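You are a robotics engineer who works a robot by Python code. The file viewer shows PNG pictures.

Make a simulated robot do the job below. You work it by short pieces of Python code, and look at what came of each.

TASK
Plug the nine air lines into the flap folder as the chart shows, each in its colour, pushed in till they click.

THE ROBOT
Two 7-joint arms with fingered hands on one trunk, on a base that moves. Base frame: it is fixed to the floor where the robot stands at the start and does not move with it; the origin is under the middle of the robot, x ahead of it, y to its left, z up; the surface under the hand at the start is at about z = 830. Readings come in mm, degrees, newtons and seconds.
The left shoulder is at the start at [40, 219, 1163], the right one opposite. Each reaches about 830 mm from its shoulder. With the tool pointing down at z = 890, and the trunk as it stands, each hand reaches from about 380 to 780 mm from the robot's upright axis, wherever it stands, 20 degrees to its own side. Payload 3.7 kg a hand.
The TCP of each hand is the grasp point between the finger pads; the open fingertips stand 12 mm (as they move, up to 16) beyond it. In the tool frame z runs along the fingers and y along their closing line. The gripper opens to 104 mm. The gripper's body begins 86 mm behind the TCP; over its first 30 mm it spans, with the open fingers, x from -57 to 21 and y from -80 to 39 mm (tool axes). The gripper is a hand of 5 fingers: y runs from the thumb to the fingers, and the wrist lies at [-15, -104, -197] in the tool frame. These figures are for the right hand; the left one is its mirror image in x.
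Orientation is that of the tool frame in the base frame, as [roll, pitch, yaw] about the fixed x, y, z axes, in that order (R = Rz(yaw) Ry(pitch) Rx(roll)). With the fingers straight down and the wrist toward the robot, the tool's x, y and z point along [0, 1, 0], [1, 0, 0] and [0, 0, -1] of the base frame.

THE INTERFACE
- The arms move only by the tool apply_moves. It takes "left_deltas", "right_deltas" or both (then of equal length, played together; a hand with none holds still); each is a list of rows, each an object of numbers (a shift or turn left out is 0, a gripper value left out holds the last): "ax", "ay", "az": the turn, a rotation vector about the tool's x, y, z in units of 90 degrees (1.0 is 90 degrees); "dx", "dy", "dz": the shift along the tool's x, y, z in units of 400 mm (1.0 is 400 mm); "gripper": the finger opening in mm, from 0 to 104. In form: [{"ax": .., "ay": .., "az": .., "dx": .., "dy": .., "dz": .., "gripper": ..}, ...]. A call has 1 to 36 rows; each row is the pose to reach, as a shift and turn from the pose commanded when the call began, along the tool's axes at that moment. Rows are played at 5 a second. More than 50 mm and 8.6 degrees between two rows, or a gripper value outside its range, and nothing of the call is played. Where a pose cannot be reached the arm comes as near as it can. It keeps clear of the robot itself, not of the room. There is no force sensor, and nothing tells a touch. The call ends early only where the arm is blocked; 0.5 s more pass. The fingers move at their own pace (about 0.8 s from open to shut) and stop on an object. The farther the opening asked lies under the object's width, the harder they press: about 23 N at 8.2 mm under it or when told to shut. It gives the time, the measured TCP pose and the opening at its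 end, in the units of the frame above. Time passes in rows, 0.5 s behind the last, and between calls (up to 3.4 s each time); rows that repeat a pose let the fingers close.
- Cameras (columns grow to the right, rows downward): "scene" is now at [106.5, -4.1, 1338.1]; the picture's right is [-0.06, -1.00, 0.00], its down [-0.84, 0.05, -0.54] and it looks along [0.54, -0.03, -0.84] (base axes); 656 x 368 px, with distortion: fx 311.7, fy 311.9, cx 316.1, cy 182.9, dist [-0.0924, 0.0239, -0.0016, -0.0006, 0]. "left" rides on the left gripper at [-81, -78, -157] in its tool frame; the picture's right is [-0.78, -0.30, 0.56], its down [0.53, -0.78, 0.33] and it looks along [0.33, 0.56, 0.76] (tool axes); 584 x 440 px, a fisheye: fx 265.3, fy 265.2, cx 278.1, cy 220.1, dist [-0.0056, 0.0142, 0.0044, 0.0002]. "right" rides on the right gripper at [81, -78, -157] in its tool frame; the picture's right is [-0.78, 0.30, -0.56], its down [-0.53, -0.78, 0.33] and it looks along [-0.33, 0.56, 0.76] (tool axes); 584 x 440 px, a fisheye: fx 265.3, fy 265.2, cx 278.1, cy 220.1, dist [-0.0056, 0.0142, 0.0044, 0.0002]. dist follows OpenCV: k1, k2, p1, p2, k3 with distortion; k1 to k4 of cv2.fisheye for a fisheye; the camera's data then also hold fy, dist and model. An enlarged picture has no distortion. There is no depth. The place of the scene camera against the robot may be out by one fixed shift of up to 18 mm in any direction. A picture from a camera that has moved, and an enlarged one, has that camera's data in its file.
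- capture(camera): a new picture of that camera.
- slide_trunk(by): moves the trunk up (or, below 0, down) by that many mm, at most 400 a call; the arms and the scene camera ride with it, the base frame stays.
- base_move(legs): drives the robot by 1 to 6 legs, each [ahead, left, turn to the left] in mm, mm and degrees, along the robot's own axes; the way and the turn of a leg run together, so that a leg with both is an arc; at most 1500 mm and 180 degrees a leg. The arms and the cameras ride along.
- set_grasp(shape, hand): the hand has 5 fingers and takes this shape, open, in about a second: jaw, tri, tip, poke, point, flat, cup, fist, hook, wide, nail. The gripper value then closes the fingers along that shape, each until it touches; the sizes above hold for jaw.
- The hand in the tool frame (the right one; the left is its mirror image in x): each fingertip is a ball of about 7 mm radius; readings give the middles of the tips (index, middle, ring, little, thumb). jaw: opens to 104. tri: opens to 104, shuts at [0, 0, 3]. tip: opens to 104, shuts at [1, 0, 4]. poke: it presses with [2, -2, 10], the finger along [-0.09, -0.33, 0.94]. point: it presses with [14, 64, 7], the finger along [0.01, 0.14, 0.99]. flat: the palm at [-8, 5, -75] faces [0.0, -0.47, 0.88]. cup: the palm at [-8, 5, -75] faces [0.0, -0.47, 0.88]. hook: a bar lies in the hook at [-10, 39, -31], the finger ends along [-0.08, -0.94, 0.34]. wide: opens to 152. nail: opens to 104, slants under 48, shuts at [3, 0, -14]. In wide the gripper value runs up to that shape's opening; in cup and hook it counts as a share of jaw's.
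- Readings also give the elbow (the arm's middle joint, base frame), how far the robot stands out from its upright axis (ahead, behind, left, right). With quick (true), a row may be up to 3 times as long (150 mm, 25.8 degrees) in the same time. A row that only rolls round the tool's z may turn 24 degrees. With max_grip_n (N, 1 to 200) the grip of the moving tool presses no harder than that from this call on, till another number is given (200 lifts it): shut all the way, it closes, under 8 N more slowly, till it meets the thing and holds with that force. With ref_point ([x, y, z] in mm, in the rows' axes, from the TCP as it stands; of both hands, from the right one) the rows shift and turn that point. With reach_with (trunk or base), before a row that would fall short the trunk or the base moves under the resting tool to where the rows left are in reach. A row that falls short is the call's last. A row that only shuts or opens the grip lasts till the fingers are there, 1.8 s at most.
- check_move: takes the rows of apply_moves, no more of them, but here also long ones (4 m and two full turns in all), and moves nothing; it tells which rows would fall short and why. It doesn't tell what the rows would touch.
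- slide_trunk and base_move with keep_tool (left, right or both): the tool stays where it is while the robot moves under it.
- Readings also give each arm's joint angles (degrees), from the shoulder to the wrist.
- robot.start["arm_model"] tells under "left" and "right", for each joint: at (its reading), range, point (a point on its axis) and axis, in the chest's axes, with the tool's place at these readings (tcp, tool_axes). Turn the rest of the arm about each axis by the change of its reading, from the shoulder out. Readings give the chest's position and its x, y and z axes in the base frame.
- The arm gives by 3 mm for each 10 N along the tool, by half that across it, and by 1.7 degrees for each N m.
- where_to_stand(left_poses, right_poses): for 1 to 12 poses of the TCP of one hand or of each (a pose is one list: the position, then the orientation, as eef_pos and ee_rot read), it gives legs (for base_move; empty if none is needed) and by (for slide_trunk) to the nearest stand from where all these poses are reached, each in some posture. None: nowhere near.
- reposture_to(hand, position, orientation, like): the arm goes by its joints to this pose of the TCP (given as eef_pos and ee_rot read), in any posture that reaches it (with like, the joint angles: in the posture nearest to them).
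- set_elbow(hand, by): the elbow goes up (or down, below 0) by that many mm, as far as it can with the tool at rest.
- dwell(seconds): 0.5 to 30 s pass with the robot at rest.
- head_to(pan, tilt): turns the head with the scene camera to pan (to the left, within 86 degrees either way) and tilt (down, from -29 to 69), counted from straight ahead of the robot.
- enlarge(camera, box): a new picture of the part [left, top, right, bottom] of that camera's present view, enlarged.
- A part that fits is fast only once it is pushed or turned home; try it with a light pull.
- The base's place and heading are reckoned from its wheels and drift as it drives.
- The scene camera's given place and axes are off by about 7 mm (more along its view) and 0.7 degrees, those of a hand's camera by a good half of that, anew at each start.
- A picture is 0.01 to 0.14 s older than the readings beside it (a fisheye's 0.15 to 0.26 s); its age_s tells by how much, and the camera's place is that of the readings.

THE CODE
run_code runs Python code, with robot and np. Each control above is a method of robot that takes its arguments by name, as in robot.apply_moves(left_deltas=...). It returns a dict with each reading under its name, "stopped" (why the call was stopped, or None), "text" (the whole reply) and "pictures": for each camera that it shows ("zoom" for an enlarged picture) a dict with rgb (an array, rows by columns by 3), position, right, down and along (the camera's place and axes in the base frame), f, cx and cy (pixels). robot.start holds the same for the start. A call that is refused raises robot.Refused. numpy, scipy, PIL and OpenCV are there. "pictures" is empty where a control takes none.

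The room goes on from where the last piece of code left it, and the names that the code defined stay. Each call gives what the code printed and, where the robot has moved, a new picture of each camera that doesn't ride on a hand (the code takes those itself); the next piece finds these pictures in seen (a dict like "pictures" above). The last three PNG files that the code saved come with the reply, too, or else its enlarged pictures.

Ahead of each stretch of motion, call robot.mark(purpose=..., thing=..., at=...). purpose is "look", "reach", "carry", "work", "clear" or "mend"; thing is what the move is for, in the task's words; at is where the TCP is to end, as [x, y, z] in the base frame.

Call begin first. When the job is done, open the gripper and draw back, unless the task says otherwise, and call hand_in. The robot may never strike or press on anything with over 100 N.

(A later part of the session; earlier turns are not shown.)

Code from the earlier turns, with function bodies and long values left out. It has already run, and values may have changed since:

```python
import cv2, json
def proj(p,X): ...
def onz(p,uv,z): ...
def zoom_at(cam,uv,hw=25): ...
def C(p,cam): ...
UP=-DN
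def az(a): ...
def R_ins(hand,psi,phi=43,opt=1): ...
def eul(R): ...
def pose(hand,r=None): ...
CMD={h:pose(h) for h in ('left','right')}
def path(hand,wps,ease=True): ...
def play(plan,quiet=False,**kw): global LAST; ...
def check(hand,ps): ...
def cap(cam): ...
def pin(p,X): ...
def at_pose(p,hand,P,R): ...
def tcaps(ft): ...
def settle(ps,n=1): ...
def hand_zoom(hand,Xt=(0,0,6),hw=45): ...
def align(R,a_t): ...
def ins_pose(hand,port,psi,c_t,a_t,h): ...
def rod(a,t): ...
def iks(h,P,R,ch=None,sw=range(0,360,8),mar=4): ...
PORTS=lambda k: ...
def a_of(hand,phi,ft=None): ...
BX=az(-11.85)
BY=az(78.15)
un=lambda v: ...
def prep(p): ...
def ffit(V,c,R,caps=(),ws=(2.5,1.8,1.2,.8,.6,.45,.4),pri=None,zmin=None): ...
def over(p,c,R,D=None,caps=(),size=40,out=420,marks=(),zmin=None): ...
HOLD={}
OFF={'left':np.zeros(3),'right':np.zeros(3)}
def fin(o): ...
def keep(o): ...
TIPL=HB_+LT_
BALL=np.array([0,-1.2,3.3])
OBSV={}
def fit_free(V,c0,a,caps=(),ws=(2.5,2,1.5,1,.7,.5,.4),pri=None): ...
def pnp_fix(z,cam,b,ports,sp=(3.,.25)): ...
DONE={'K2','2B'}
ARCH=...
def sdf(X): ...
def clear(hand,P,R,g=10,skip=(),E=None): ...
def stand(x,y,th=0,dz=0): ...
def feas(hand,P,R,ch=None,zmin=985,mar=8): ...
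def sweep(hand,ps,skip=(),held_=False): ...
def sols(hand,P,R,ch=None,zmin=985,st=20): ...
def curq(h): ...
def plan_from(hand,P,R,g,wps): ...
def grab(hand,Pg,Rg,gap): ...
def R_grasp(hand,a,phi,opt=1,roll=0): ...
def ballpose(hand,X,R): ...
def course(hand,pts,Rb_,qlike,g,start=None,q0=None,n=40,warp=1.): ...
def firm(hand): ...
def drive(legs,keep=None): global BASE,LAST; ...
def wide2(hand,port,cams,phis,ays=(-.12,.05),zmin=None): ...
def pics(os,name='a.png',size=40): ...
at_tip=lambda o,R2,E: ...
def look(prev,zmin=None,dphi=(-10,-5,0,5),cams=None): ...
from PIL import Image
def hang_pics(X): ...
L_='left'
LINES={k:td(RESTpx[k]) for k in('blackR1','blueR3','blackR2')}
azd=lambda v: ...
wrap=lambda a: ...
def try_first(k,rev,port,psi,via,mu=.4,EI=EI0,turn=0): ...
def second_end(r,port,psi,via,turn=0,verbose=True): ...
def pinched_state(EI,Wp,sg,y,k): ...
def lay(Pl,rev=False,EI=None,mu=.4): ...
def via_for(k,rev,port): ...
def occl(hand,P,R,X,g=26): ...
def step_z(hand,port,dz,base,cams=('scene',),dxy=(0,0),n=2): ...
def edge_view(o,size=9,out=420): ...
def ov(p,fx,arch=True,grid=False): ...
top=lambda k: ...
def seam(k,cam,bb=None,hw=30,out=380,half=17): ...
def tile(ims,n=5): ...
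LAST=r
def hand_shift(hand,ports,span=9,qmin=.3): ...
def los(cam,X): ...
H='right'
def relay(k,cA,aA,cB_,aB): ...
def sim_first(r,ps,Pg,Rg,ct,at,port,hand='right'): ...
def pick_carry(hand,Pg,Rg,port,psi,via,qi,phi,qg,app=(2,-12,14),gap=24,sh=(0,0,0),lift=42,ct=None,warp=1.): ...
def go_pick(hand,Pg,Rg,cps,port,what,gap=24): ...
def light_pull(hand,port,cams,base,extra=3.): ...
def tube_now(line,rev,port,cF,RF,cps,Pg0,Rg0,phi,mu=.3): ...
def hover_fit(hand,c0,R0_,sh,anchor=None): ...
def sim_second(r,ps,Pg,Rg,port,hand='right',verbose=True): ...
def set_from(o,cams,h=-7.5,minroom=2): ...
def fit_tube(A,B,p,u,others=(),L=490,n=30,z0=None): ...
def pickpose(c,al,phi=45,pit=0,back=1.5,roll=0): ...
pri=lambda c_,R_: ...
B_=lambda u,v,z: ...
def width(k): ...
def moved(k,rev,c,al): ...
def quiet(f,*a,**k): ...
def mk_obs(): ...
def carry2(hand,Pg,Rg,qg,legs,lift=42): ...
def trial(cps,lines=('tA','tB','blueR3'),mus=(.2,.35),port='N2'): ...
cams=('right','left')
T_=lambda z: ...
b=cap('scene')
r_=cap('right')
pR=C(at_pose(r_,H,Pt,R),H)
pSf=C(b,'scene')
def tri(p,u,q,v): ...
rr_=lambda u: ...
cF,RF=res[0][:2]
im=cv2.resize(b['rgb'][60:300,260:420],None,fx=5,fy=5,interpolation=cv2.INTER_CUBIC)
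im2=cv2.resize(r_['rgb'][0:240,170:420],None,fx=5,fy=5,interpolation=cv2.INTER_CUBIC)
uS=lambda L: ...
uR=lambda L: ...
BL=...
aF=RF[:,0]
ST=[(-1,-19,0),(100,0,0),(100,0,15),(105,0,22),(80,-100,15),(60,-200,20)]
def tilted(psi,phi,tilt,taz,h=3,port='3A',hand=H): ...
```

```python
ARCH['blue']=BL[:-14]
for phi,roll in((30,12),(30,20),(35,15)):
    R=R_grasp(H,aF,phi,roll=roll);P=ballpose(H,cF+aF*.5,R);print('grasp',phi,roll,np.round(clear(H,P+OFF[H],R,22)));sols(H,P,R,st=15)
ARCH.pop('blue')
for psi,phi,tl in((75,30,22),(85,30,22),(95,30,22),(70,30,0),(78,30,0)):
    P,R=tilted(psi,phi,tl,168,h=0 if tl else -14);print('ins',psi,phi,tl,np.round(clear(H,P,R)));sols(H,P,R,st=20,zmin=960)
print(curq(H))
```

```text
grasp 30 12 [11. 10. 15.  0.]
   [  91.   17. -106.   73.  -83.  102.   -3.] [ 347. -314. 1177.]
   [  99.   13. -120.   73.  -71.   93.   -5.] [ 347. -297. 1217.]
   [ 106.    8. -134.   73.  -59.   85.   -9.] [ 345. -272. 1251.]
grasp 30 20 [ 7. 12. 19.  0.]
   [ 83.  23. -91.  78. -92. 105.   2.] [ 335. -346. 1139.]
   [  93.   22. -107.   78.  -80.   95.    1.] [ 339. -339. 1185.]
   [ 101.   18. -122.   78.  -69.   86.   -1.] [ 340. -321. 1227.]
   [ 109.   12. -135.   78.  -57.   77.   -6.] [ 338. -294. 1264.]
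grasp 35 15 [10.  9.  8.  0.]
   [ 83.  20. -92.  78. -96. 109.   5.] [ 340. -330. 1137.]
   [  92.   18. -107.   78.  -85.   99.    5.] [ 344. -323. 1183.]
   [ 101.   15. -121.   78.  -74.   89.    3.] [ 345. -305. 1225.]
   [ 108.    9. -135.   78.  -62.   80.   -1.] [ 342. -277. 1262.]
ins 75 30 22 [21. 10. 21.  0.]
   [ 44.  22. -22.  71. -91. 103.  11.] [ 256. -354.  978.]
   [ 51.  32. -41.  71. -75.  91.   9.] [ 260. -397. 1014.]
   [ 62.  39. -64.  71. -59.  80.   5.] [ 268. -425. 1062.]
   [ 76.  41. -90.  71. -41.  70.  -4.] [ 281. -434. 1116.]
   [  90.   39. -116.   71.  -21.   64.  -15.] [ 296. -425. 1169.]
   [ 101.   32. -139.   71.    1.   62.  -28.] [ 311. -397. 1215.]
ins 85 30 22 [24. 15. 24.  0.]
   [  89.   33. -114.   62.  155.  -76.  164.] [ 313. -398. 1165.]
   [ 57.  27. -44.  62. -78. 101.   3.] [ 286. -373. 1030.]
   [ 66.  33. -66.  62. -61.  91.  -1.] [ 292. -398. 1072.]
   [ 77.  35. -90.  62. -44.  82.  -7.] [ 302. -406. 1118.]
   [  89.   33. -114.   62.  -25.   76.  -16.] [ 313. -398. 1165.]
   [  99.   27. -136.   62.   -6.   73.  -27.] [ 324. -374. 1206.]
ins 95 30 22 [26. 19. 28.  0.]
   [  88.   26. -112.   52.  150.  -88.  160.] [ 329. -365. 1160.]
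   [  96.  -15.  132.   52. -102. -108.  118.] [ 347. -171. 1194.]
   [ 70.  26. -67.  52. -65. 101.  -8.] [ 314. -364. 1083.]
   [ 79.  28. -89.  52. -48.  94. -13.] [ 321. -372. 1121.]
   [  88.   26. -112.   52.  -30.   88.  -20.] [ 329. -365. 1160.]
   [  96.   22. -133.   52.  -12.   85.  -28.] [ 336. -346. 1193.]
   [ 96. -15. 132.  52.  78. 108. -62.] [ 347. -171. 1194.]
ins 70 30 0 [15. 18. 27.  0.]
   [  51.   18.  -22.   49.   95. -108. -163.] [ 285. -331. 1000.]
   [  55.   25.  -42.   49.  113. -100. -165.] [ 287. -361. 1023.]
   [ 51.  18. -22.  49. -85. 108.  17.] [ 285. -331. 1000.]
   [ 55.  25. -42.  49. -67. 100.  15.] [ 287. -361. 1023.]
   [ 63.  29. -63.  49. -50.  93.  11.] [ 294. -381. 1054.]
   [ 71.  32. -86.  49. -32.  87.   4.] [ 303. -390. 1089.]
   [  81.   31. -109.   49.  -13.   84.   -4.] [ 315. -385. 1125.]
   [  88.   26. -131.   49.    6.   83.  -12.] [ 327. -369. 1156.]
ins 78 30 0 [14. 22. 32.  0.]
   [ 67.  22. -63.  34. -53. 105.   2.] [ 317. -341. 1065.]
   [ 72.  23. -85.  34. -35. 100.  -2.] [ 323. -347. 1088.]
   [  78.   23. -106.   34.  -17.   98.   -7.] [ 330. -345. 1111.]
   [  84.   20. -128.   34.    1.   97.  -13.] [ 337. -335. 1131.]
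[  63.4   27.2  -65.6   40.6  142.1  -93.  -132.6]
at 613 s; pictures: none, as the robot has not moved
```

```python
RNG=np.array([[-66,170],[-23,147],[-147,147],[2,144],[-164,164],[-115,115],[-172,172]],float)
def best(hand,P,R,ch=None,sgn=-1,zmin=1000,ret=False):
    S=[(min((q-RNG[:,0]).min(),(RNG[:,1]-q).min()),q,E) for q,E in iks(hand,P,R,ch,sw=range(0,360,8),mar=2) if E[2]>zmin and (sgn==0 or q[5]*sgn>0) and q[2]<40]
    if not S: return (0,None,None) if ret else 0
    s=max(S,key=lambda s:s[0]);return s if ret else int(s[0])
Rr_=R_grasp(H,aF,31,roll=14)
PS={'regrasp':(ballpose(H,cF,Rr_),Rr_),'3A t85':tilted(85,30,22,168),'3A u80':tilted(80,30,0,168,h=-14),'3A u95':tilted(95,30,0,168,h=-14),'blackR1':pickpose((590,-398,830),83),'blueR2 rev':pickpose((612,-339,830),63,phi=10),
'4A 0':tilted(0,40,0,0,-14,'4A'),'4A 30':tilted(30,40,0,0,-14,'4A'),'4B 0':tilted(0,40,0,0,-14,'4B'),'4B 30':tilted(30,40,0,0,-14,'4B'),'far170':pickpose((450,-290,832),170,pit=10),'far-150':pickpose((480,-340,832),-150,pit=10),'far-130':pickpose((520,-350,832),-130,pit=10)}
print(' '*16,' '.join('%9s'%k for k in PS))
for s in[(0,-20,0),(60,-20,10),(90,-20,0),(90,-20,12),(90,-20,22),(70,-100,0),(70,-100,12),(70,-100,22),(50,-200,10),(50,-200,22),(40,-100,22),(30,-280,25)]:
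    print('%-16s'%str(s),' '.join('%9d'%best(H,P,R,stand(*s)) for P,R in PS.values()))
```

```text
regrasp    3A t85    3A u80    3A u95   blackR1 blueR2 rev      4A 0     4A 30      4B 0     4B 30    far170   far-150   far-130
(0, -20, 0)              2         7         0         0        50        61        31        49        19        37        23         0         0
(60, -20, 10)            9         7         9         3        57        39        12        29         2        18        33        17         9
(90, -20, 0)             8         7         9         3        51        40        12        30         2        19        33        16         7
(90, -20, 12)           15         7        12         4        43        31         5        22         0        12        33        20        14
(90, -20, 22)           18         8        12         5        43        25         0        18         0         8        33        20        15
(70, -100, 0)            9        11        14         2        57        41        15        30         5        18        38        18         5
(70, -100, 12)          16        15        15         9        49        31         6        21         0        10        38        23        14
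(70, -100, 22)          21        15        17         9        45        24         0        15         0         5        39        25        17
(50, -200, 10)          13        19        17         8        43        38        15        26         7        16        45        22        10
(50, -200, 22)          20        24        20        13        36        29         7        17         0         7        46        26        17
(40, -100, 22)          16        15        14         8        39        31         6        21         0        10        38        22        14
(30, -280, 25)          17        27        22        12        33        35        15        22         9        13        49        28        17
at 613 s; pictures: none, as the robot has not moved
```

```python
print('casters',onz(pSf,np.array([462,360.]),30).round(),onz(pSf,np.array([144,308.]),30).round(),'base front',onz(pSf,np.array([310,333.]),400).round(),onz(pSf,np.array([250,366.]),400).round(),onz(pSf,np.array([378,366.]),400).round())
PL,RL=CMD[L_]
for t in(0,.25,.5,.75,1):
    s=(-1+51*t,-19-181*t,16*t);S=[(q,E) for q,E in iks(L_,PL,RL,stand(*s),sw=range(0,360,10),mar=4) if E[2]>1000];q0=curq(L_);q,E=min(S,key=lambda x:np.linalg.norm(x[0]-q0)) if S else (np.zeros(7),np.zeros(3));print(np.round(s),len(S),q.round(),E.round())
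Image.fromarray(cv2.resize(b['rgb'][268:,330:656],None,fx=4,fy=4,interpolation=cv2.INTER_CUBIC)).save('a.png')
S1=(50,-200,16)
Ph=PS['regrasp'][0]+[0,0,22]
for nm,(P,R) in[('now',CMD[H]),('regrasp',PS['regrasp']),('t85',PS['3A t85']),('u80',PS['3A u80'])]:
    print(nm);sols(H,P,R,stand(*S1),st=20)
```

```text
casters [ 126. -599.   30.] [395. 658.  30.] base front [228. -29. 400.] [152. 138. 400.] [ 130. -207.  400.]
[ -1 -19   0] 17 [ 43.  72. -54. 134. -74.  21.  70.] [ 122.  497. 1095.]
[ 12. -64.   4.] 16 [ 33.  73. -42. 131. -58.  29.  52.] [  82.  461. 1090.]
[  24. -110.    8.] 18 [ 27.  73. -33. 126. -48.  38.  42.] [  49.  418. 1085.]
[  37. -155.   12.] 17 [ 26.  73. -30. 121. -42.  47.  35.] [  26.  373. 1082.]
[  50 -200   16] 18 [ 29.  71. -32. 114. -39.  56.  30.] [  11.  325. 1080.]
now
   [  51.   44.  -64.   85.  141.  -55. -117.] [ 389. -548. 1026.]
   [ 51.  44. -64.  85. -39.  55.  63.] [ 389. -548. 1026.]
   [ 69.  47. -92.  85. -15.  49.  47.] [ 414. -551. 1087.]
   [  87.   44. -120.   85.   12.   49.   28.] [ 435. -532. 1147.]
regrasp
   [  88.   16.  -98.   82.  102. -103. -153.] [ 463. -381. 1153.]
   [ 100.   12. -117.   82.  116.  -90. -158.] [ 459. -363. 1214.]
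   [ 110.    5. -134.   82.  131.  -79. -165.] [ 441. -330. 1267.]
   [ 88.  16. -98.  82. -78. 103.  27.] [ 463. -381. 1153.]
   [ 100.   12. -117.   82.  -64.   90.   22.] [ 459. -363. 1214.]
   [ 110.    5. -134.   82.  -49.   79.   15.] [ 441. -330. 1267.]
t85
   [  46.   36.  -44.   94.  100.  -79. -149.] [ 387. -515.  995.]
   [  61.   44.  -68.   94.  114.  -65. -154.] [ 410. -541. 1059.]
   [  81.   46.  -96.   94.  133.  -52. -164.] [ 428. -543. 1129.]
   [ 46.  36. -44.  94. -80.  79.  31.] [ 387. -515.  995.]
   [ 61.  44. -68.  94. -66.  65.  26.] [ 410. -541. 1059.]
   [ 81.  46. -96.  94. -47.  52.  16.] [ 428. -543. 1129.]
   [  99.   41. -123.   94.  -23.   43.   -0.] [ 439. -521. 1197.]
u80
   [  57.   40.  -65.   79.  131.  -72. -156.] [ 408. -523. 1036.]
   [ 57.  40. -65.  79. -49.  72.  24.] [ 408. -523. 1036.]
   [ 72.  42. -92.  79. -29.  63.  13.] [ 429. -527. 1094.]
   [  88.   39. -118.   79.   -7.   59.   -1.] [ 445. -510. 1151.]
   [ 100.   32. -140.   79.   16.   60.  -16.] [ 454. -474. 1200.]
at 613 s; pictures: a.png
```

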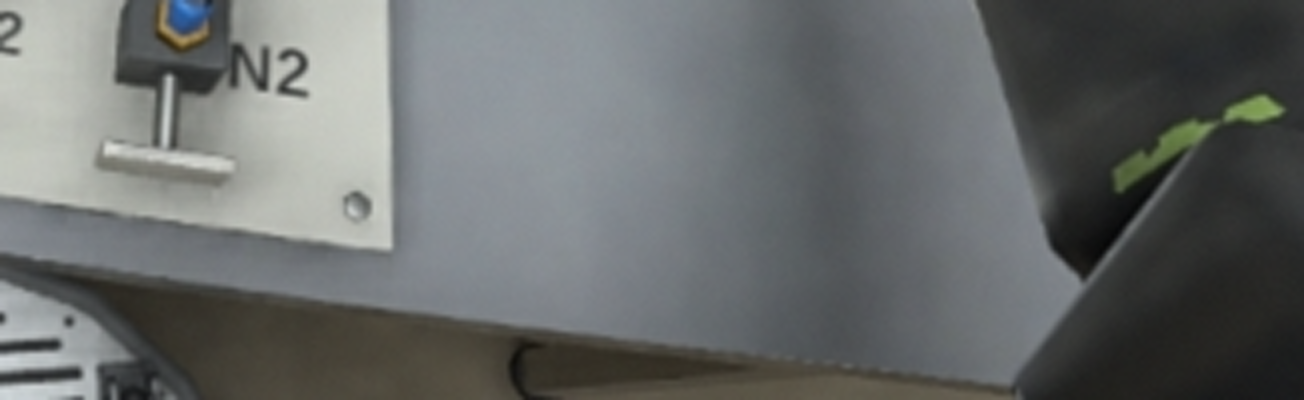

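```python
def leg(x,y,th):
    x0,y0,h0=LAST['robot x, y, heading'];d=th-h0;v=rod(UP,np.radians(-h0-d/2))@np.array([x-x0,y-y0,0.])/np.sinc(d/360);return [float(v[0]),float(v[1]),float(d)]
P,R=CMD[H];Pu=P+[-6,-28,55];ps=path(H,[(P+[0,-3,14],R,10,14),(Pu,R,22,25)]);print(check(H,ps));sweep(H,ps)
robot.mark(purpose='mend',thing='blue air line plug that slipped onto the valve block',at=list(Pu))
play({H:ps});T=drive([leg(50,-200,16)],keep='left')
for k in LINES: LINES[k]=np.array([T(np.r_[p,830])[:2] for p in LINES[k]])
cF=T(cF);BL=np.array([T(v) for v in BL])
```

```text
every row is in reach
right 
hard  26 45 63
plugs 26 41 62
arch  29 37 48
tips  33 35 44
right t 614.4 pos [ 530.3 -164.7  959.2] err [ 4.71 -2.3  -0.23] rot err 0.69 gap 18.9 q [  66.   34.  -62.   50.  143.  -94. -125.] elbow [288.6, -404.4, 1071.1] chest z 1176.5
base [  52.8 -203.1   15.6] [54.5, -203.7, 1176.3] None
left t 619.2 pos [ 399.4   75.8 1018. ] err [-0.6 -4.2 -2. ] rot err 0.94 gap 23.7 q [ 24.  71. -28. 114. -39.  56.  29.] elbow [11.7, 319.6, 1081.6] chest z 1176.3
right t 619.2 pos [ 601.3 -198.6  957.4] err [ 5.16 -0.93 -0.23] rot err 0.61 gap 19.8 q [  66.   34.  -62.   50.  143.  -94. -125.] elbow [436.2, -490.5, 1072.1] chest z 1176.3
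drift [ 5.46 -2.71 -0.11 -0.42] {'3As': np.float64(0.1), '4As': np.float64(0.0), '4Bs': np.float64(0.0), 'L1s': np.float64(0.1), 'L2s': np.float64(0.1)}
at 619 s; pictures: scene, 2253_zoom.png, 2254_zoom.png, 2255_zoom.png
```

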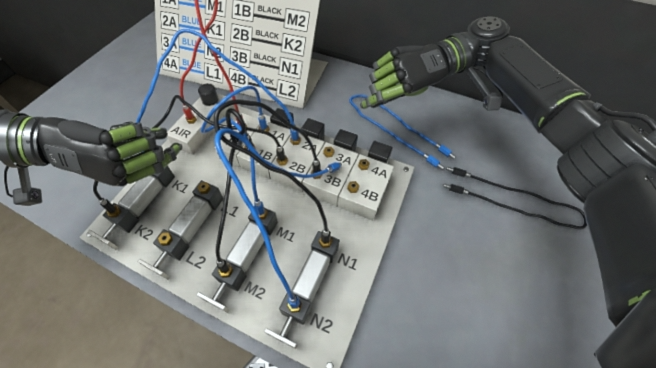

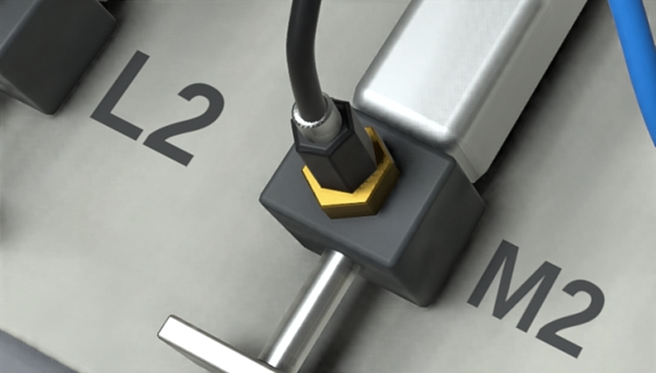

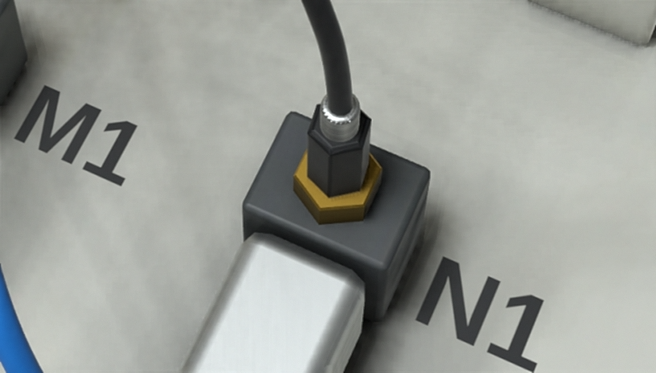

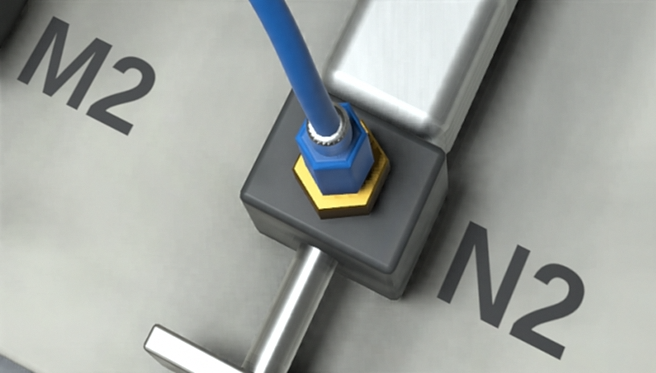

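```python
print({k:round(float(sdf(np.array([PORTS(k)+v for v in([0,0,0],)]))[0]),1) for k in('4A','4B','L1','L2')},[np.round(sdf(np.array([PORTS('4B')+[0,0,-25]+d*42 for d in(-BX,-BY)])),1)])
b=cap('scene');pS=prep(pnp_fix(zoom_at('scene',proj(C(b,'scene'),cF),40),'scene',b,('4B','4A','3A','L2','L1')))
c_,R_,s_,cost=max([ffit([pS],cF+d,RF,ws=(1.5,1,.6,.4),pri=lambda c,R:np.array([(c[2]-891)/.5,(R[2,0]-RF[2,0])/.03])) for d in np.array([[0,0,0],[2,0,0],[-2,0,0],[0,2,0],[0,-2,0.]])],key=lambda x:x[2]);print(cF.round(1),c_.round(1),eul(R_).round(1),cost)
cF,RF=c_,R_;aF=RF[:,0];PHI=31;Rg=R_grasp(H,aF,PHI,roll=12);sh=np.array([2,-1,-2.]);Ph=ballpose(H,cF+aF*.5,Rg)-sh+[3,-2,24]
ARCH['blue']=BL[:-14]
ps=settle(path(H,course(H,[(555,-180,955),Ph+[8,-5,14]],Rg,[95,14,-108,82,108,-97,-155],22)+[(Ph,Rg,22,12)]));t=check(H,ps);print(len(ps),t);sweep(H,ps);ARCH.pop('blue')
if 'every row' in t:
    robot.mark(purpose='mend',thing='blue air line plug that slipped onto the valve block',at=list(Ph));play({H:ps})
    Image.fromarray(np.hstack([cap('left')['rgb'],cap('right')['rgb']])).resize((1752,660)).save('b.png')
```

```text
{'4A': -1.3, '4B': -1.4, 'L1': -1.4, 'L2': -1.4} [array([15.9, 11.1], dtype=float32)]
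scene tied to ['4B', '4A', '3A', 'L2', 'L1'] [-0.27 -0.08  0.06  0.01 -0.03 -0.02]
[ 500. -151.  891.] [ 500.4 -151.3  891. ] [ 33.3  32.7 -26.9] [(82, 98)]
q [  65.   34.  -62.   50.  142.  -94. -125.] -> [  98.   14. -108.   79.  113. -100. -159.]
16 every row is in reach
right 
hard  71 72 73 74 74 74 73 70 66 63 59 57 53 47 36 36
plugs 99 99 94 89 83 78 73 69 65 61 58 52 41 30 18 18
arch  99 99 94 88 83 78 71 62 56 51 49 41 34 29 20 20
tips  99 96 90 83 77 72 67 62 58 55 52 44 35 27 22 22
right t 622.6 pos [ 505.7 -157.   917.7] err [ 5.71  0.38 -0.43] rot err 0.46 gap 19.8 q [  91.   15.  -99.   80.  105. -105. -156.] elbow [467.9, -380.8, 1173.7] chest z 1173.4
at 623 s; pictures: scene, b.png
```

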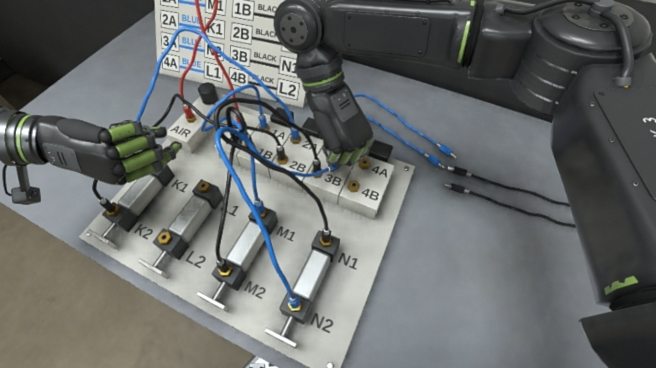

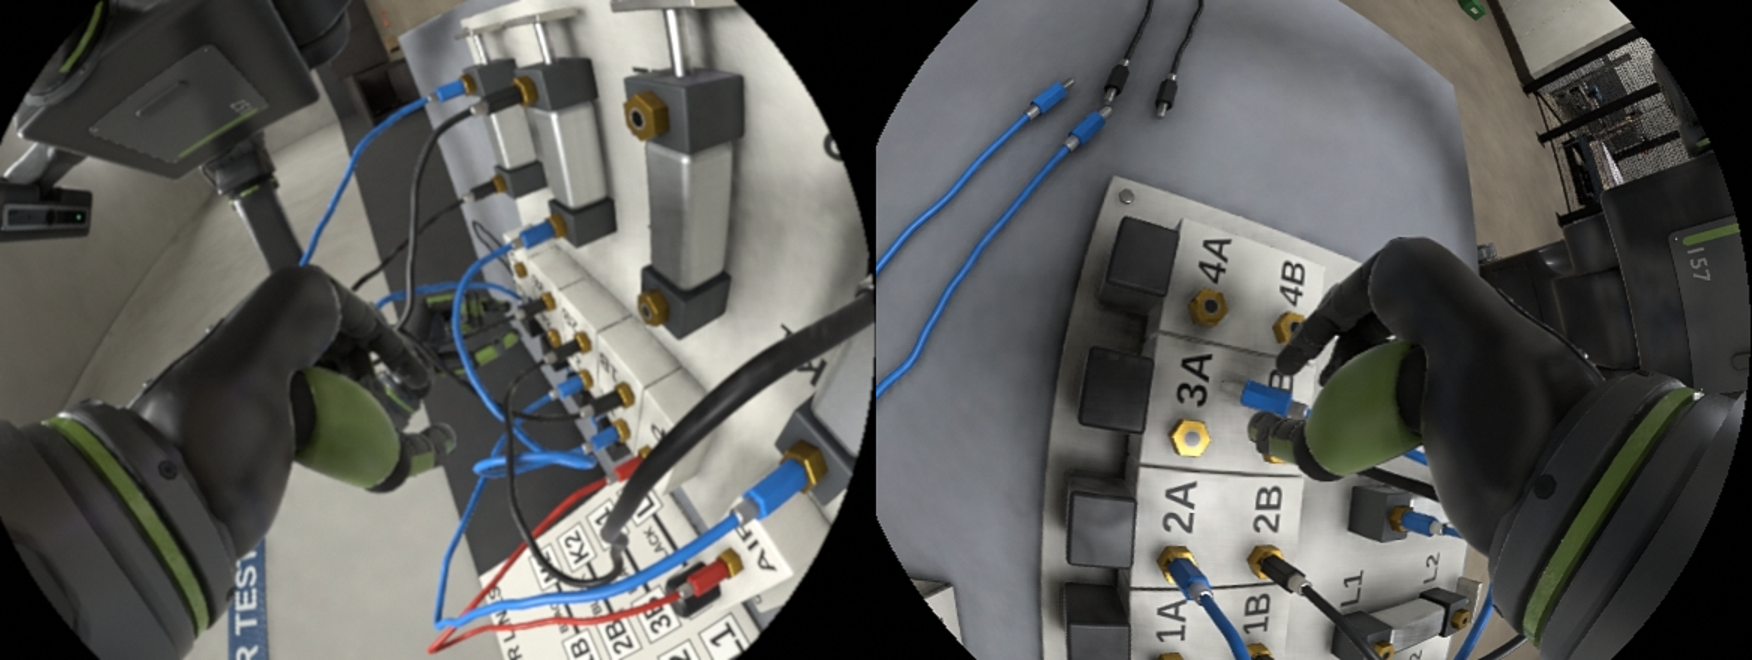

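```python
sh=hand_shift(H,['4A','3A','L2','4B']);P,R=CMD[H];Pt=P+OFF[H]+sh;ft=np.array(LAST[H+'_fingertips']);caps=[(Pt+R@a_,Pt+R@b_,r_) for a_,b_,r_ in tcaps(ft)]
pH=prep(C(at_pose(hand_zoom(H,R.T@(cF-Pt),45),H,Pt,R),H));b=cap('scene');pS2=prep(pnp_fix(zoom_at('scene',proj(C(b,'scene'),cF),40),'scene',b,('4B','L2','L1')))
c_,R_,s_,cost=max([ffit([pH,pS],cF+d,RF,ws=(1.5,1,.6,.4),pri=lambda c,R:np.array([(c[2]-891)/1.,(R[2,0]-RF[2,0])/.05])) for d in np.array([[0,0,0],[2,0,0],[-2,0,0],[0,2,0],[0,-2,0.]])],key=lambda x:x[2]);print(cF.round(1),c_.round(1),eul(R_).round(1),cost)
ims=[over(v,c_,R_,out=480,size=45) for v in(pH,pS2)]
Image.fromarray(np.hstack(ims)).save('a.png')
im=cv2.resize(pS2['rgb'],None,fx=2,fy=2,interpolation=cv2.INTER_CUBIC)
for i in(0,4):
    X=Pt+R@ft[i];u=pin(pS2,X[None])[0]*2;cv2.circle(im,(int(u[0]),int(u[1])),int(2*7*pS2['f']/np.linalg.norm(X-pS2['position'])),(255,0,0),1)
Image.fromarray(im).save('b.png');print(ft[[0,4]])
```

```text
[('4A', 0.61, [5.9, -3.0, -1.6]), ('3A', 0.57, [6.2, -2.5, -2.2]), ('L2', 0.82, [4.1, 3.0, -2.4]), ('4B', 0.43, [5.0, -2.9, -2.7])] -> [ 6.7 -2.3  0.1]
scene tied to ['4B', 'L2', 'L1'] [-0.26 -0.21  0.06  0.02 -0.02 -0.01]
[ 500.4 -151.3  891. ] [ 500.1 -150.9  891. ] [ 31.4  32.  -26.9] [(179, 245), (61, 99)]
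[[ -0.3  17.2   4. ]
 [  0.1 -19.2   3.6]]
at 623 s; pictures: a.png, b.png
```

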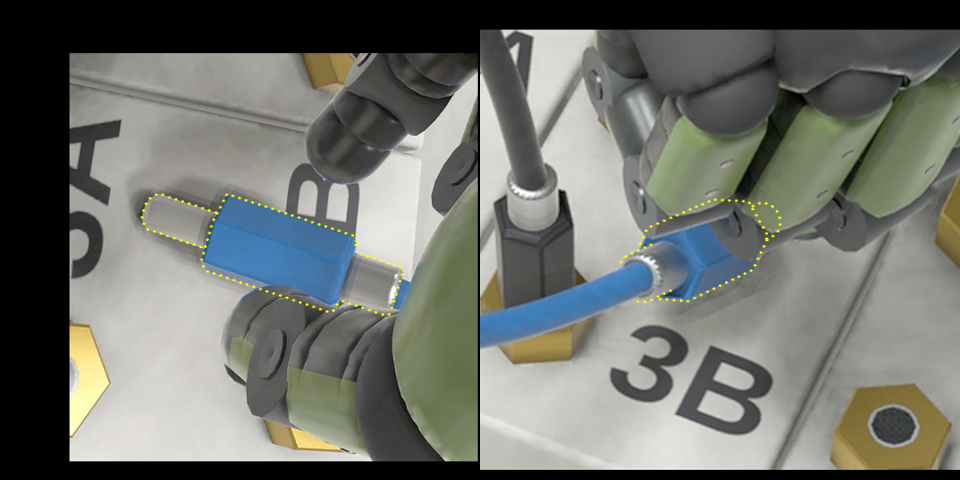

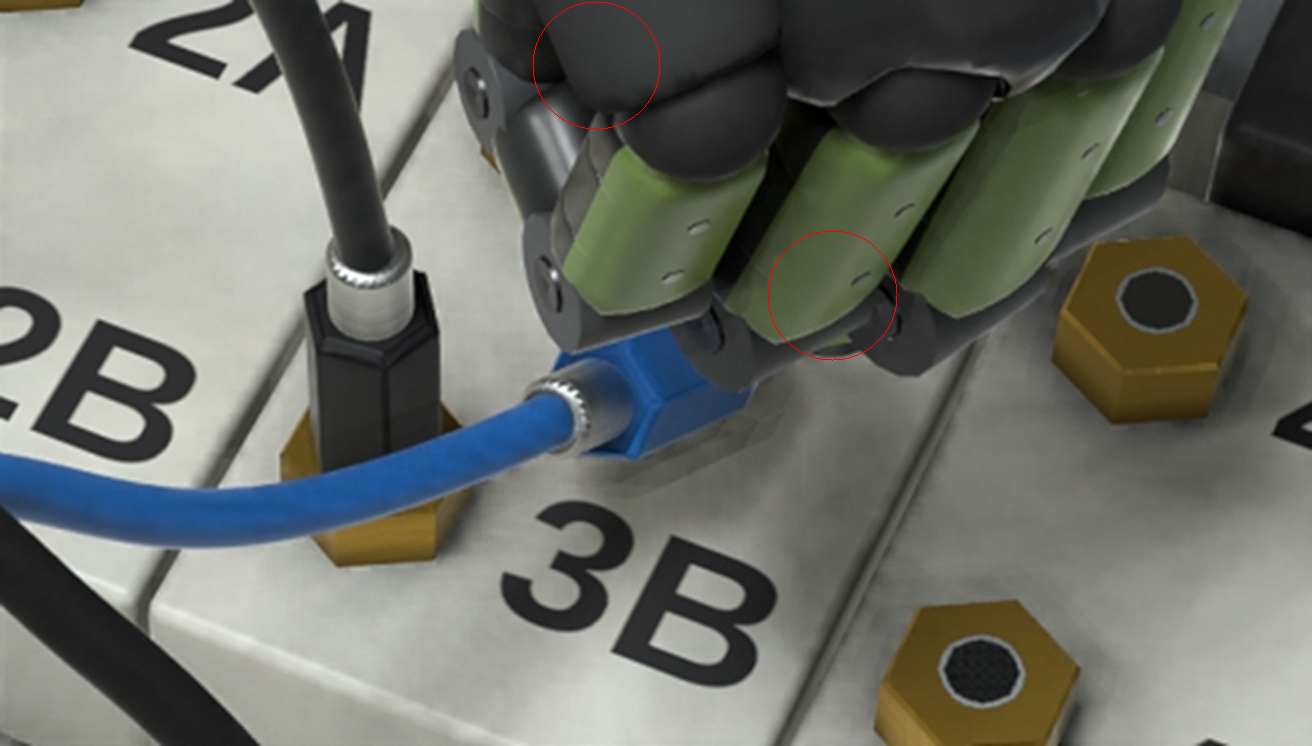

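```python
cF,RF=c_,R_;aF=RF[:,0];sh=np.array([6.3,-2.4,-1.]);Rg=R_grasp(H,aF,PHI,roll=10);Pg=ballpose(H,cF+aF*.5,Rg)-sh;a0=a_of(H,PHI);HOLD[H]=(BALL-a0*.5,a0)
for psi in(100,90):
    Pa,Ra=tilted(psi,PHI,22,163,h=8);Pa=Pa-OFF[H]-[5,-2,-2]+Ra@a0*1.5
    cps=settle(plan_from(H,Pg,Rg,0,[(Pg+[0,0,9],Rg,0,9)]+quiet(course,H,[Pg+[10,-3,27],Pa+[-6,-4,7]],Ra,[70,44,-80,94,120,-62,-158],0,start=(Pg+[0,0,9],Rg),q0=curq(H))+[(Pa,Ra,0,8)]))
    Pu,Ru=tilted(psi-8,PHI,0,163,h=-8);Pu=Pu-OFF[H]-[5,-2,-2];tail=plan_from(H,Pa,Ra,0,[(Pu,Ru,0,6),(Pu-[0,0,18],Ru,0,9)])
    print(psi,len(cps),check(H,[(Pg,Rg,22)]+cps+tail));sweep(H,cps+tail,held_=True)
    print('nose z',[round(float((P+OFF[H]+sh+R@(BALL+a0*22))[2]-884.6)) for P,R,g in cps])
```

```text
100 11 every row is in reach
right 
hard  25 29 33 37 40 42 45 47 44 37 37 33 29 21 13 4
plugs 3 10 18 25 30 31 27 23 19 19 19 21 24 27 27 27
arch  9 15 22 28 33 35 32 27 24 24 24 27 30 34 37 40
tips  20 17 17 17 18 19 19 21 22 24 24 29 34 39 42 45
nose z [3, 7, 11, 15, 17, 19, 20, 20, 18, 13, 13]
90 12 every row is in reach
right 
hard  25 28 31 35 37 39 41 43 43 41 36 36 32 29 22 14 6
plugs 3 10 17 24 29 31 28 24 19 15 15 15 17 20 23 23 23
arch  9 15 21 27 32 36 33 29 24 20 21 21 23 27 30 33 32
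tips  20 18 17 17 18 19 19 20 21 22 24 24 29 34 38 42 45
nose z [3, 7, 10, 13, 16, 18, 19, 20, 20, 18, 13, 13]
at 623 s; pictures: scene
```

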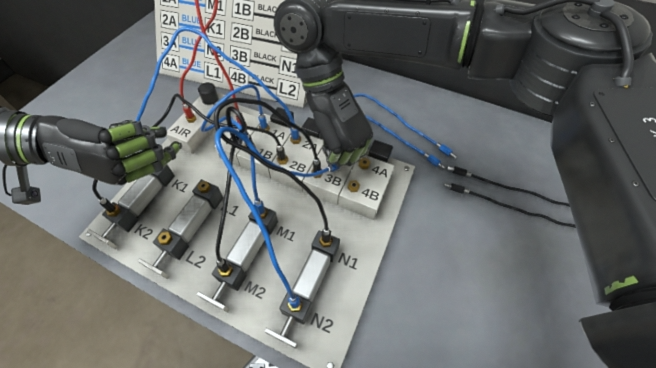

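```python
psi=96;Pa,Ra=tilted(psi,PHI,22,163,h=7);Pa=Pa-OFF[H]-[5.5,-2,-2]+Ra@a0*1.5
cps=plan_from(H,Pg,Rg,0,[(Pg+[0,0,10],Rg,0,10)]+quiet(course,H,[Pg+[10,-3,28],Pa+[-5,-3,7]],Ra,[70,44,-80,94,120,-62,-158],0,start=(Pg+[0,0,10],Rg),q0=curq(H))+[(Pa,Ra,0,8)])
robot.mark(purpose='mend',thing='blue air line plug that slipped onto the valve block',at=list(Pg))
if grab(H,Pg,Rg,22):
    robot.mark(purpose='carry',thing='blue air line, second plug to port 3A',at=list(Pa));r=play({H:cps});print(firm(H));OBSV['left']=cap('left');OBSV['scene']=cap('scene')
    o=wide2(H,'3A',('right','left'),(15,25,35,45),ays=(-.5,-.25,0));pics([o]);print(o['at'].round(2))
```

```text
right t 625.0 pos [ 498.  -152.6  893.6] err [5.54 0.83 0.43] rot err 0.60 gap 9.0 q [  88.   13. -100.   78.  103. -105. -156.] elbow [464.8, -364.9, 1161.4] chest z 1173.4
tips [  2.5  10.7   2.8  -2.5 -10.9   2.1]
at 625 s; pictures: scene
```

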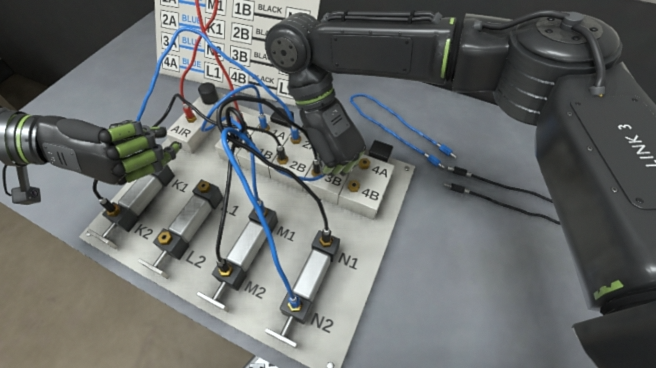

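```python
sh2=hand_shift(H,['4A','3A','L2','4B']);P,R=CMD[H];Pt=P+OFF[H]+sh;ft=np.array(LAST[H+'_fingertips']);caps=[(Pt+R@a_,Pt+R@b_,r_) for a_,b_,r_ in tcaps(ft)]
pH=prep(C(at_pose(hand_zoom(H,R.T@(cF-Pt),45),H,Pt,R),H));b=cap('scene');pS2=prep(pnp_fix(zoom_at('scene',proj(C(b,'scene'),cF),40),'scene',b,('4B','L2','L1')))
res=sorted([fit_free([pH,pS2],cF+d,un(aF+Rg[:,1]*k),caps,ws=(2,1.3,.8,.5,.4)) for d in np.array([[0,0,0],[2,0,0],[-2,0,0],[0,2,0],[0,-2,0.],[0,0,-2],[0,0,2]]) for k in(0,-.15)],key=lambda x:-x[2])
for c_,R_,s_,cost in res[:3]: print(c_.round(1),eul(R_).round(1),cost,'ct',(R.T@(c_-Pt)).round(1),'at',(R.T@R_[:,0]).round(2))
c_,R_=res[0][:2];Image.fromarray(np.hstack([over(v,c_,R_,caps=caps,out=560,size=35) for v in(pH,pS2)])).save('a.png')
print(robot.check_move(right_deltas=[{'dx':0.0}])['text'][:300]);print([ (R_.T@(Pt+R@ft[i]-c_)).round(1) for i in(0,4)])
```

```text
[('4A', 0.64, [6.2, -2.1, -1.8]), ('3A', 0.54, [6.7, -2.0, -2.2]), ('L2', 0.78, [5.1, 3.4, -3.8]), ('4B', 0.38, [5.3, -2.1, -3.2])] -> [ 6.8 -1.6 -1.1]
scene tied to ['4B', 'L2', 'L1'] [-0.26 -0.23  0.07  0.03 -0.02 -0.01]
[ 501.2 -151.1  892.9] [ 21.6  30.2 -18.1] [(182, 247), (12, 68)] ct [ 0.6 -1.9  1.2] at [ 0.85 -0.13  0.51]
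[ 501.3 -151.1  893. ] [ 21.4  30.1 -18.1] [(180, 248), (13, 68)] ct [ 0.7 -1.9  1.1] at [ 0.85 -0.14  0.51]
[ 500.8 -151.2  891.9] [ 22.2  28.8 -17.8] [(183, 245), (7, 66)] ct [ 0.3 -1.4  2.2] at [ 0.86 -0.15  0.49]
every row is in reach
right fingertips at the last pose, as now bent (base frame): [[494.0, -163.0, 888.0], [489.0, -154.0, 952.0], [477.0, -143.0, 959.0], [468.0, -137.0, 964.0], [505.0, -143.0, 893.0]]
[array([  0.7, -12.7,   1.2]), array([-1. ,  8.9, -3.5])]
at 625 s; pictures: scene, a.png
```

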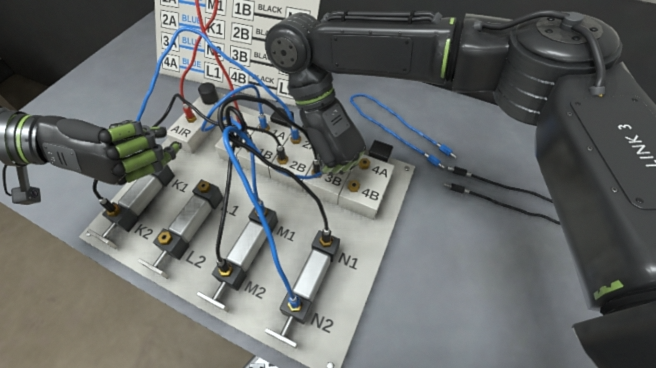

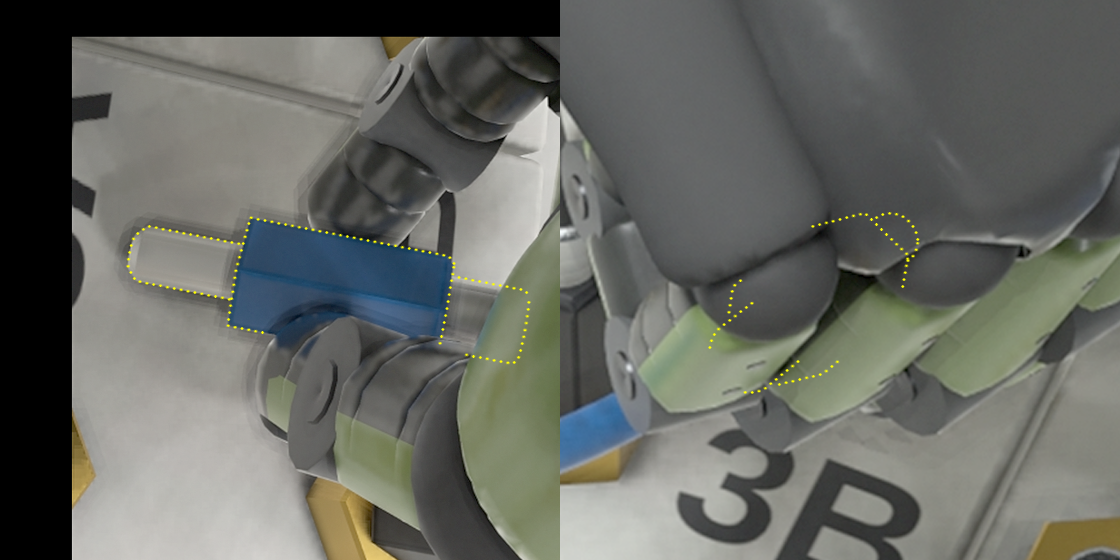

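```python
ct_,at_=R.T@(c_-Pt),R.T@R_[:,0];ct_=np.array([.4,-1.6,2.]);HOLD[H]=(ct_,at_)
Pa,Ra=tilted(98,PHI,17,163,h=7);Pa=PORTS('3A')+[0,0,8]-Ra@(ct_+at_*TIPL)-OFF[H]-[5.5,-2,-2];print((Ra@at_).round(2))
cps=plan_from(H,Pg,Rg,0,[(Pg+[0,0,10],Rg,0,10)]+quiet(course,H,[Pg+[10,-3,28],Pa+[-5,-3,7]],Ra,[70,44,-80,94,120,-62,-158],0,start=(Pg+[0,0,10],Rg),q0=curq(H))+[(Pa,Ra,0,8)]);t=check(H,cps);print(t)
if 'every row' in t:
    robot.mark(purpose='carry',thing='blue air line, second plug to port 3A',at=list(Pa));r=play({H:cps});firm(H)
    o=wide2(H,'3A',('right','left'),(15,25,35,45),ays=(-.55,-.35,-.15));pics([o]);print(o['at'].round(2))
```

```text
[ 0.41 -0.07 -0.91]
every row is in reach
right 
right t 628.1 pos [ 528.7 -133.8  921. ] err [5.04 1.43 2.52] rot err 0.65 gap 8.4 q [  73.   37.  -80.   80.  127.  -78. -163.] elbow [439.3, -507.1, 1098.4] chest z 1174.6
tips [ 1.  10.6  4.5  2.1 -8.7  2. ]
t 628.1 tip [ 3.  -2.9  7.2] uv 3.5 -2.2 tilt 26.3 phi 21.6 axis [ 0.38 -0.23 -0.9 ] ct [ 4.1 -4.3  1.2] [(78, 180), (43, 94)] [0.6  0.71] [ 5.6  1.9 -1.7] [ 1.  10.6  4.5  2.1 -8.7  2. ]
[ 0.93 -0.09  0.37]
at 628 s; pictures: scene, a.png
```

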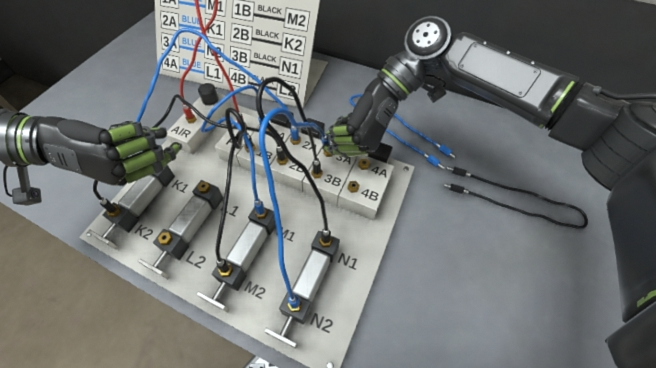

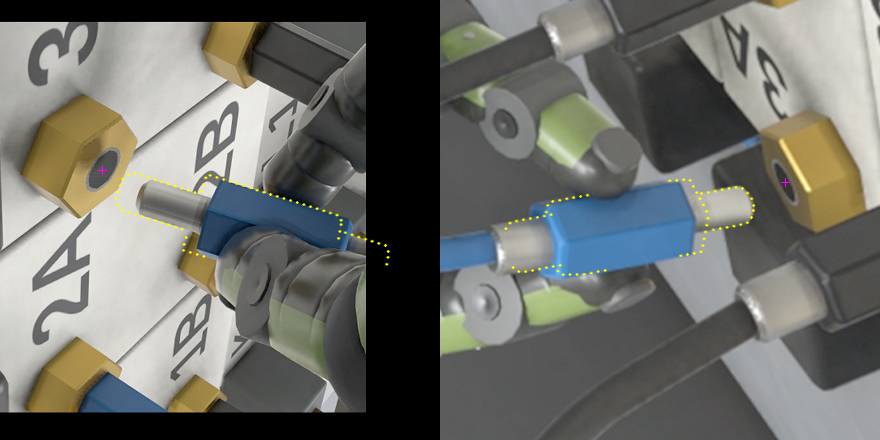

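```python
def refit(o,ds=(-5,-3,0),zmin=None):
    c0,R0_=o['c'],o['Rr'];R=o['R'];res=[]
    for s_ in ds:
        for j in(-1.5,0,1.5):
            for d in(-5,0,5):
                for k in(-5,0,5):
                    Q=rod(R[:,1],np.radians(d))@rod(np.cross(R0_[:,0],R[:,1]),np.radians(k));res.append(ffit(o['V'],c0+R0_[:,0]*s_+R[:,1]*j,Q@R0_,o['caps'],ws=(1.6,1.1,.7),zmin=zmin))
    res.sort(key=lambda x:-x[2])
    c,Rr,s_,cost=max([ffit(o['V'],c,Rr@rod(np.array([1.,0,0]),np.radians(ro)),o['caps'],ws=(1,.7,.5,.4,.4),zmin=zmin) for c,Rr,_,_ in res[:4] for ro in(0,15,30,45)],key=lambda x:x[2])
    o=dict(o);o.update(c=c,Rr=Rr,cost=cost,c1=c,R1=Rr);fin(o);print('t',o['t'],'tip',o['tip'].round(1),'tilt %.1f phi %.1f'%(np.degrees(np.arccos(-Rr[2,0])),o['phi']),'axis',Rr[:,0].round(2),'ct',o['ct'].round(1),'at',o['at'].round(2),cost);return o
o=refit(o);pics([o]);print([(o['Rr'].T@(o['P']+o['R']@o['ft'][i]-o['c'])).round(1) for i in(0,4)],np.degrees(np.arcsin(-o['R'][2,2])),azd(o['R'][:,2]))
```

```text
t 628.1 tip [-0.7  2.4  8.2] tilt 17.2 phi 31.8 axis [ 0.29 -0.07 -0.96] ct [ 1.2 -3.9  0.3] at [ 0.85 -0.01  0.53] [(139, 181), (68, 101)]
[array([ 1.9, -7.8, 12.8]), array([ 1.7,  0.5, -4.9])] 36.758705953780286 87.14925350635986
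at 628 s; pictures: a.png
```

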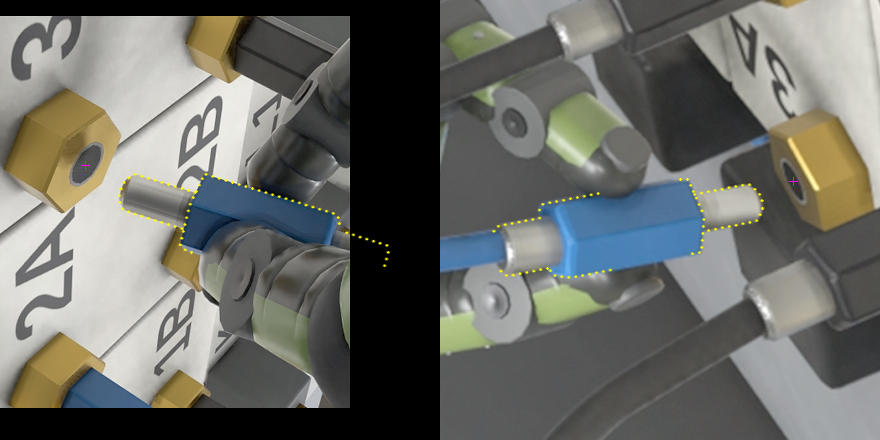

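```python
def true_sh(o,ports):
    s=hand_shift(o['hand'],ports);d=un(o['X']-o['V'][0]['position']);e=d*((s-o['sh'])@d);o=dict(o);o['sh']=o['sh']+e;o['P']=o['P']+e;o['ct']=o['R'].T@(o['c']-o['P']);print('ct',o['ct'].round(1),'sh',o['sh'].round(1));return o
o=true_sh(o,['4A','4B','3A','L2']);keep(o);R=CMD[H][1];a=R@o['at'];base=pose(H)[0]-CMD[H][0]
E=[np.array([0,0,2.8])-np.r_[a[:2],0]*1.5]*2+[np.array([0,0,-.3]),np.array([0,0,-2.5])+a*.7,np.array([0,0,-3.5])+a*1.5]
robot.mark(purpose='work',thing='blue air line plug into port 3A',at=list(at_tip(o,R,E[-1])[0]))
play({H:[at_tip(o,R,e) for e in E]});o2=look(o,zmin=PORTS('3A')[2],dphi=(-5,0,5),cams=cams);o2=refit(o2,ds=(-2,0,2),zmin=PORTS('3A')[2]);pics([o2])
```

```text
[('4A', 0.45, [3.4, 1.6, -2.1]), ('4B', 0.73, [2.8, 2.4, -2.0]), ('3A', 0.56, [5.1, 1.8, -1.4])] -> [ 4.8  0.9 -0.8]
ct [ 1.  -3.5  1.1] sh [ 6.   1.2 -1.2]
right t 633.2 pos [ 530.6 -138.5  906.8] err [ 5.78 -0.79  1.41] rot err 0.65 gap 0.0 q [  71.   37.  -80.   79.  126.  -77. -164.] elbow [441.4, -505.3, 1094.0] chest z 1174.7
t 633.2 tip [-2.3  1.4  0.9] tilt 22.5 phi 27.5 axis [ 0.36 -0.13 -0.92] ct [-4.8 -1.3 -0.1] [(33, 139), (19, 83)] [0.6  0.45] [ 5.2  2.3 -0.8] [ 1.2  4.3  3.5 -2.6 -3.   2.2]
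t 633.2 tip [-3.4  0.9  0.6] tilt 21.5 phi 27.0 axis [ 0.34 -0.15 -0.93] ct [-4.7 -0.8 -0.2] at [ 0.89 -0.05  0.45] [(41, 137), (16, 79)]
at 633 s; pictures: scene, a.png
```

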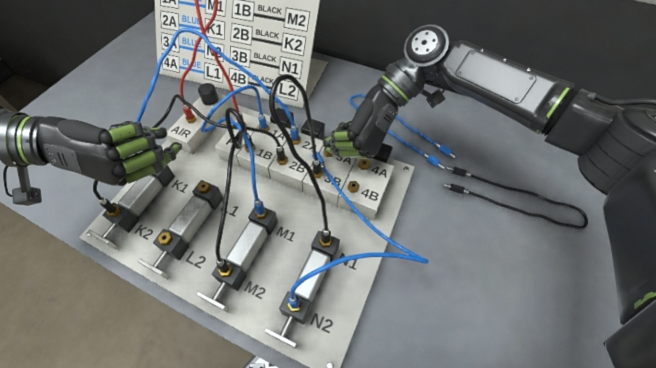

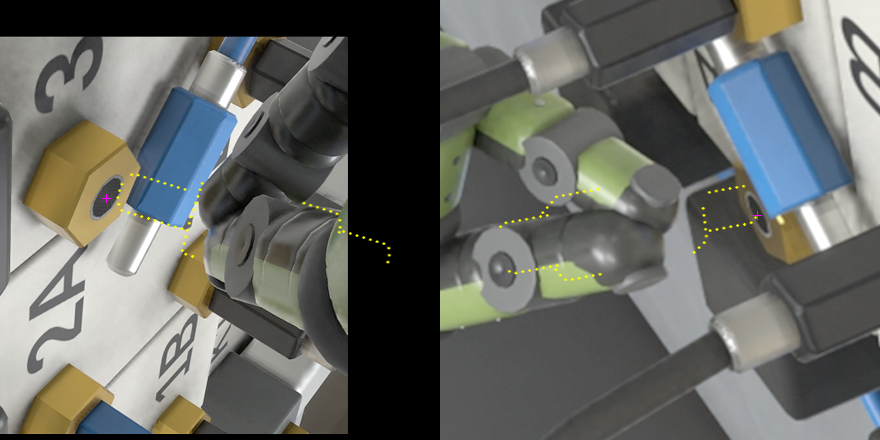

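```python
b=cap('scene');l=cap('left');r_=cap('right');zz=zoom_at('scene',(335,165),60)
Image.fromarray(cv2.resize(zz['rgb'],None,fx=2,fy=2,interpolation=cv2.INTER_CUBIC)).save('a.png')
Image.fromarray(np.hstack([l['rgb'],r_['rgb']])).resize((1752,660),Image.LANCZOS).save('b.png')
```

```text
at 633 s; pictures: a.png, b.png
```

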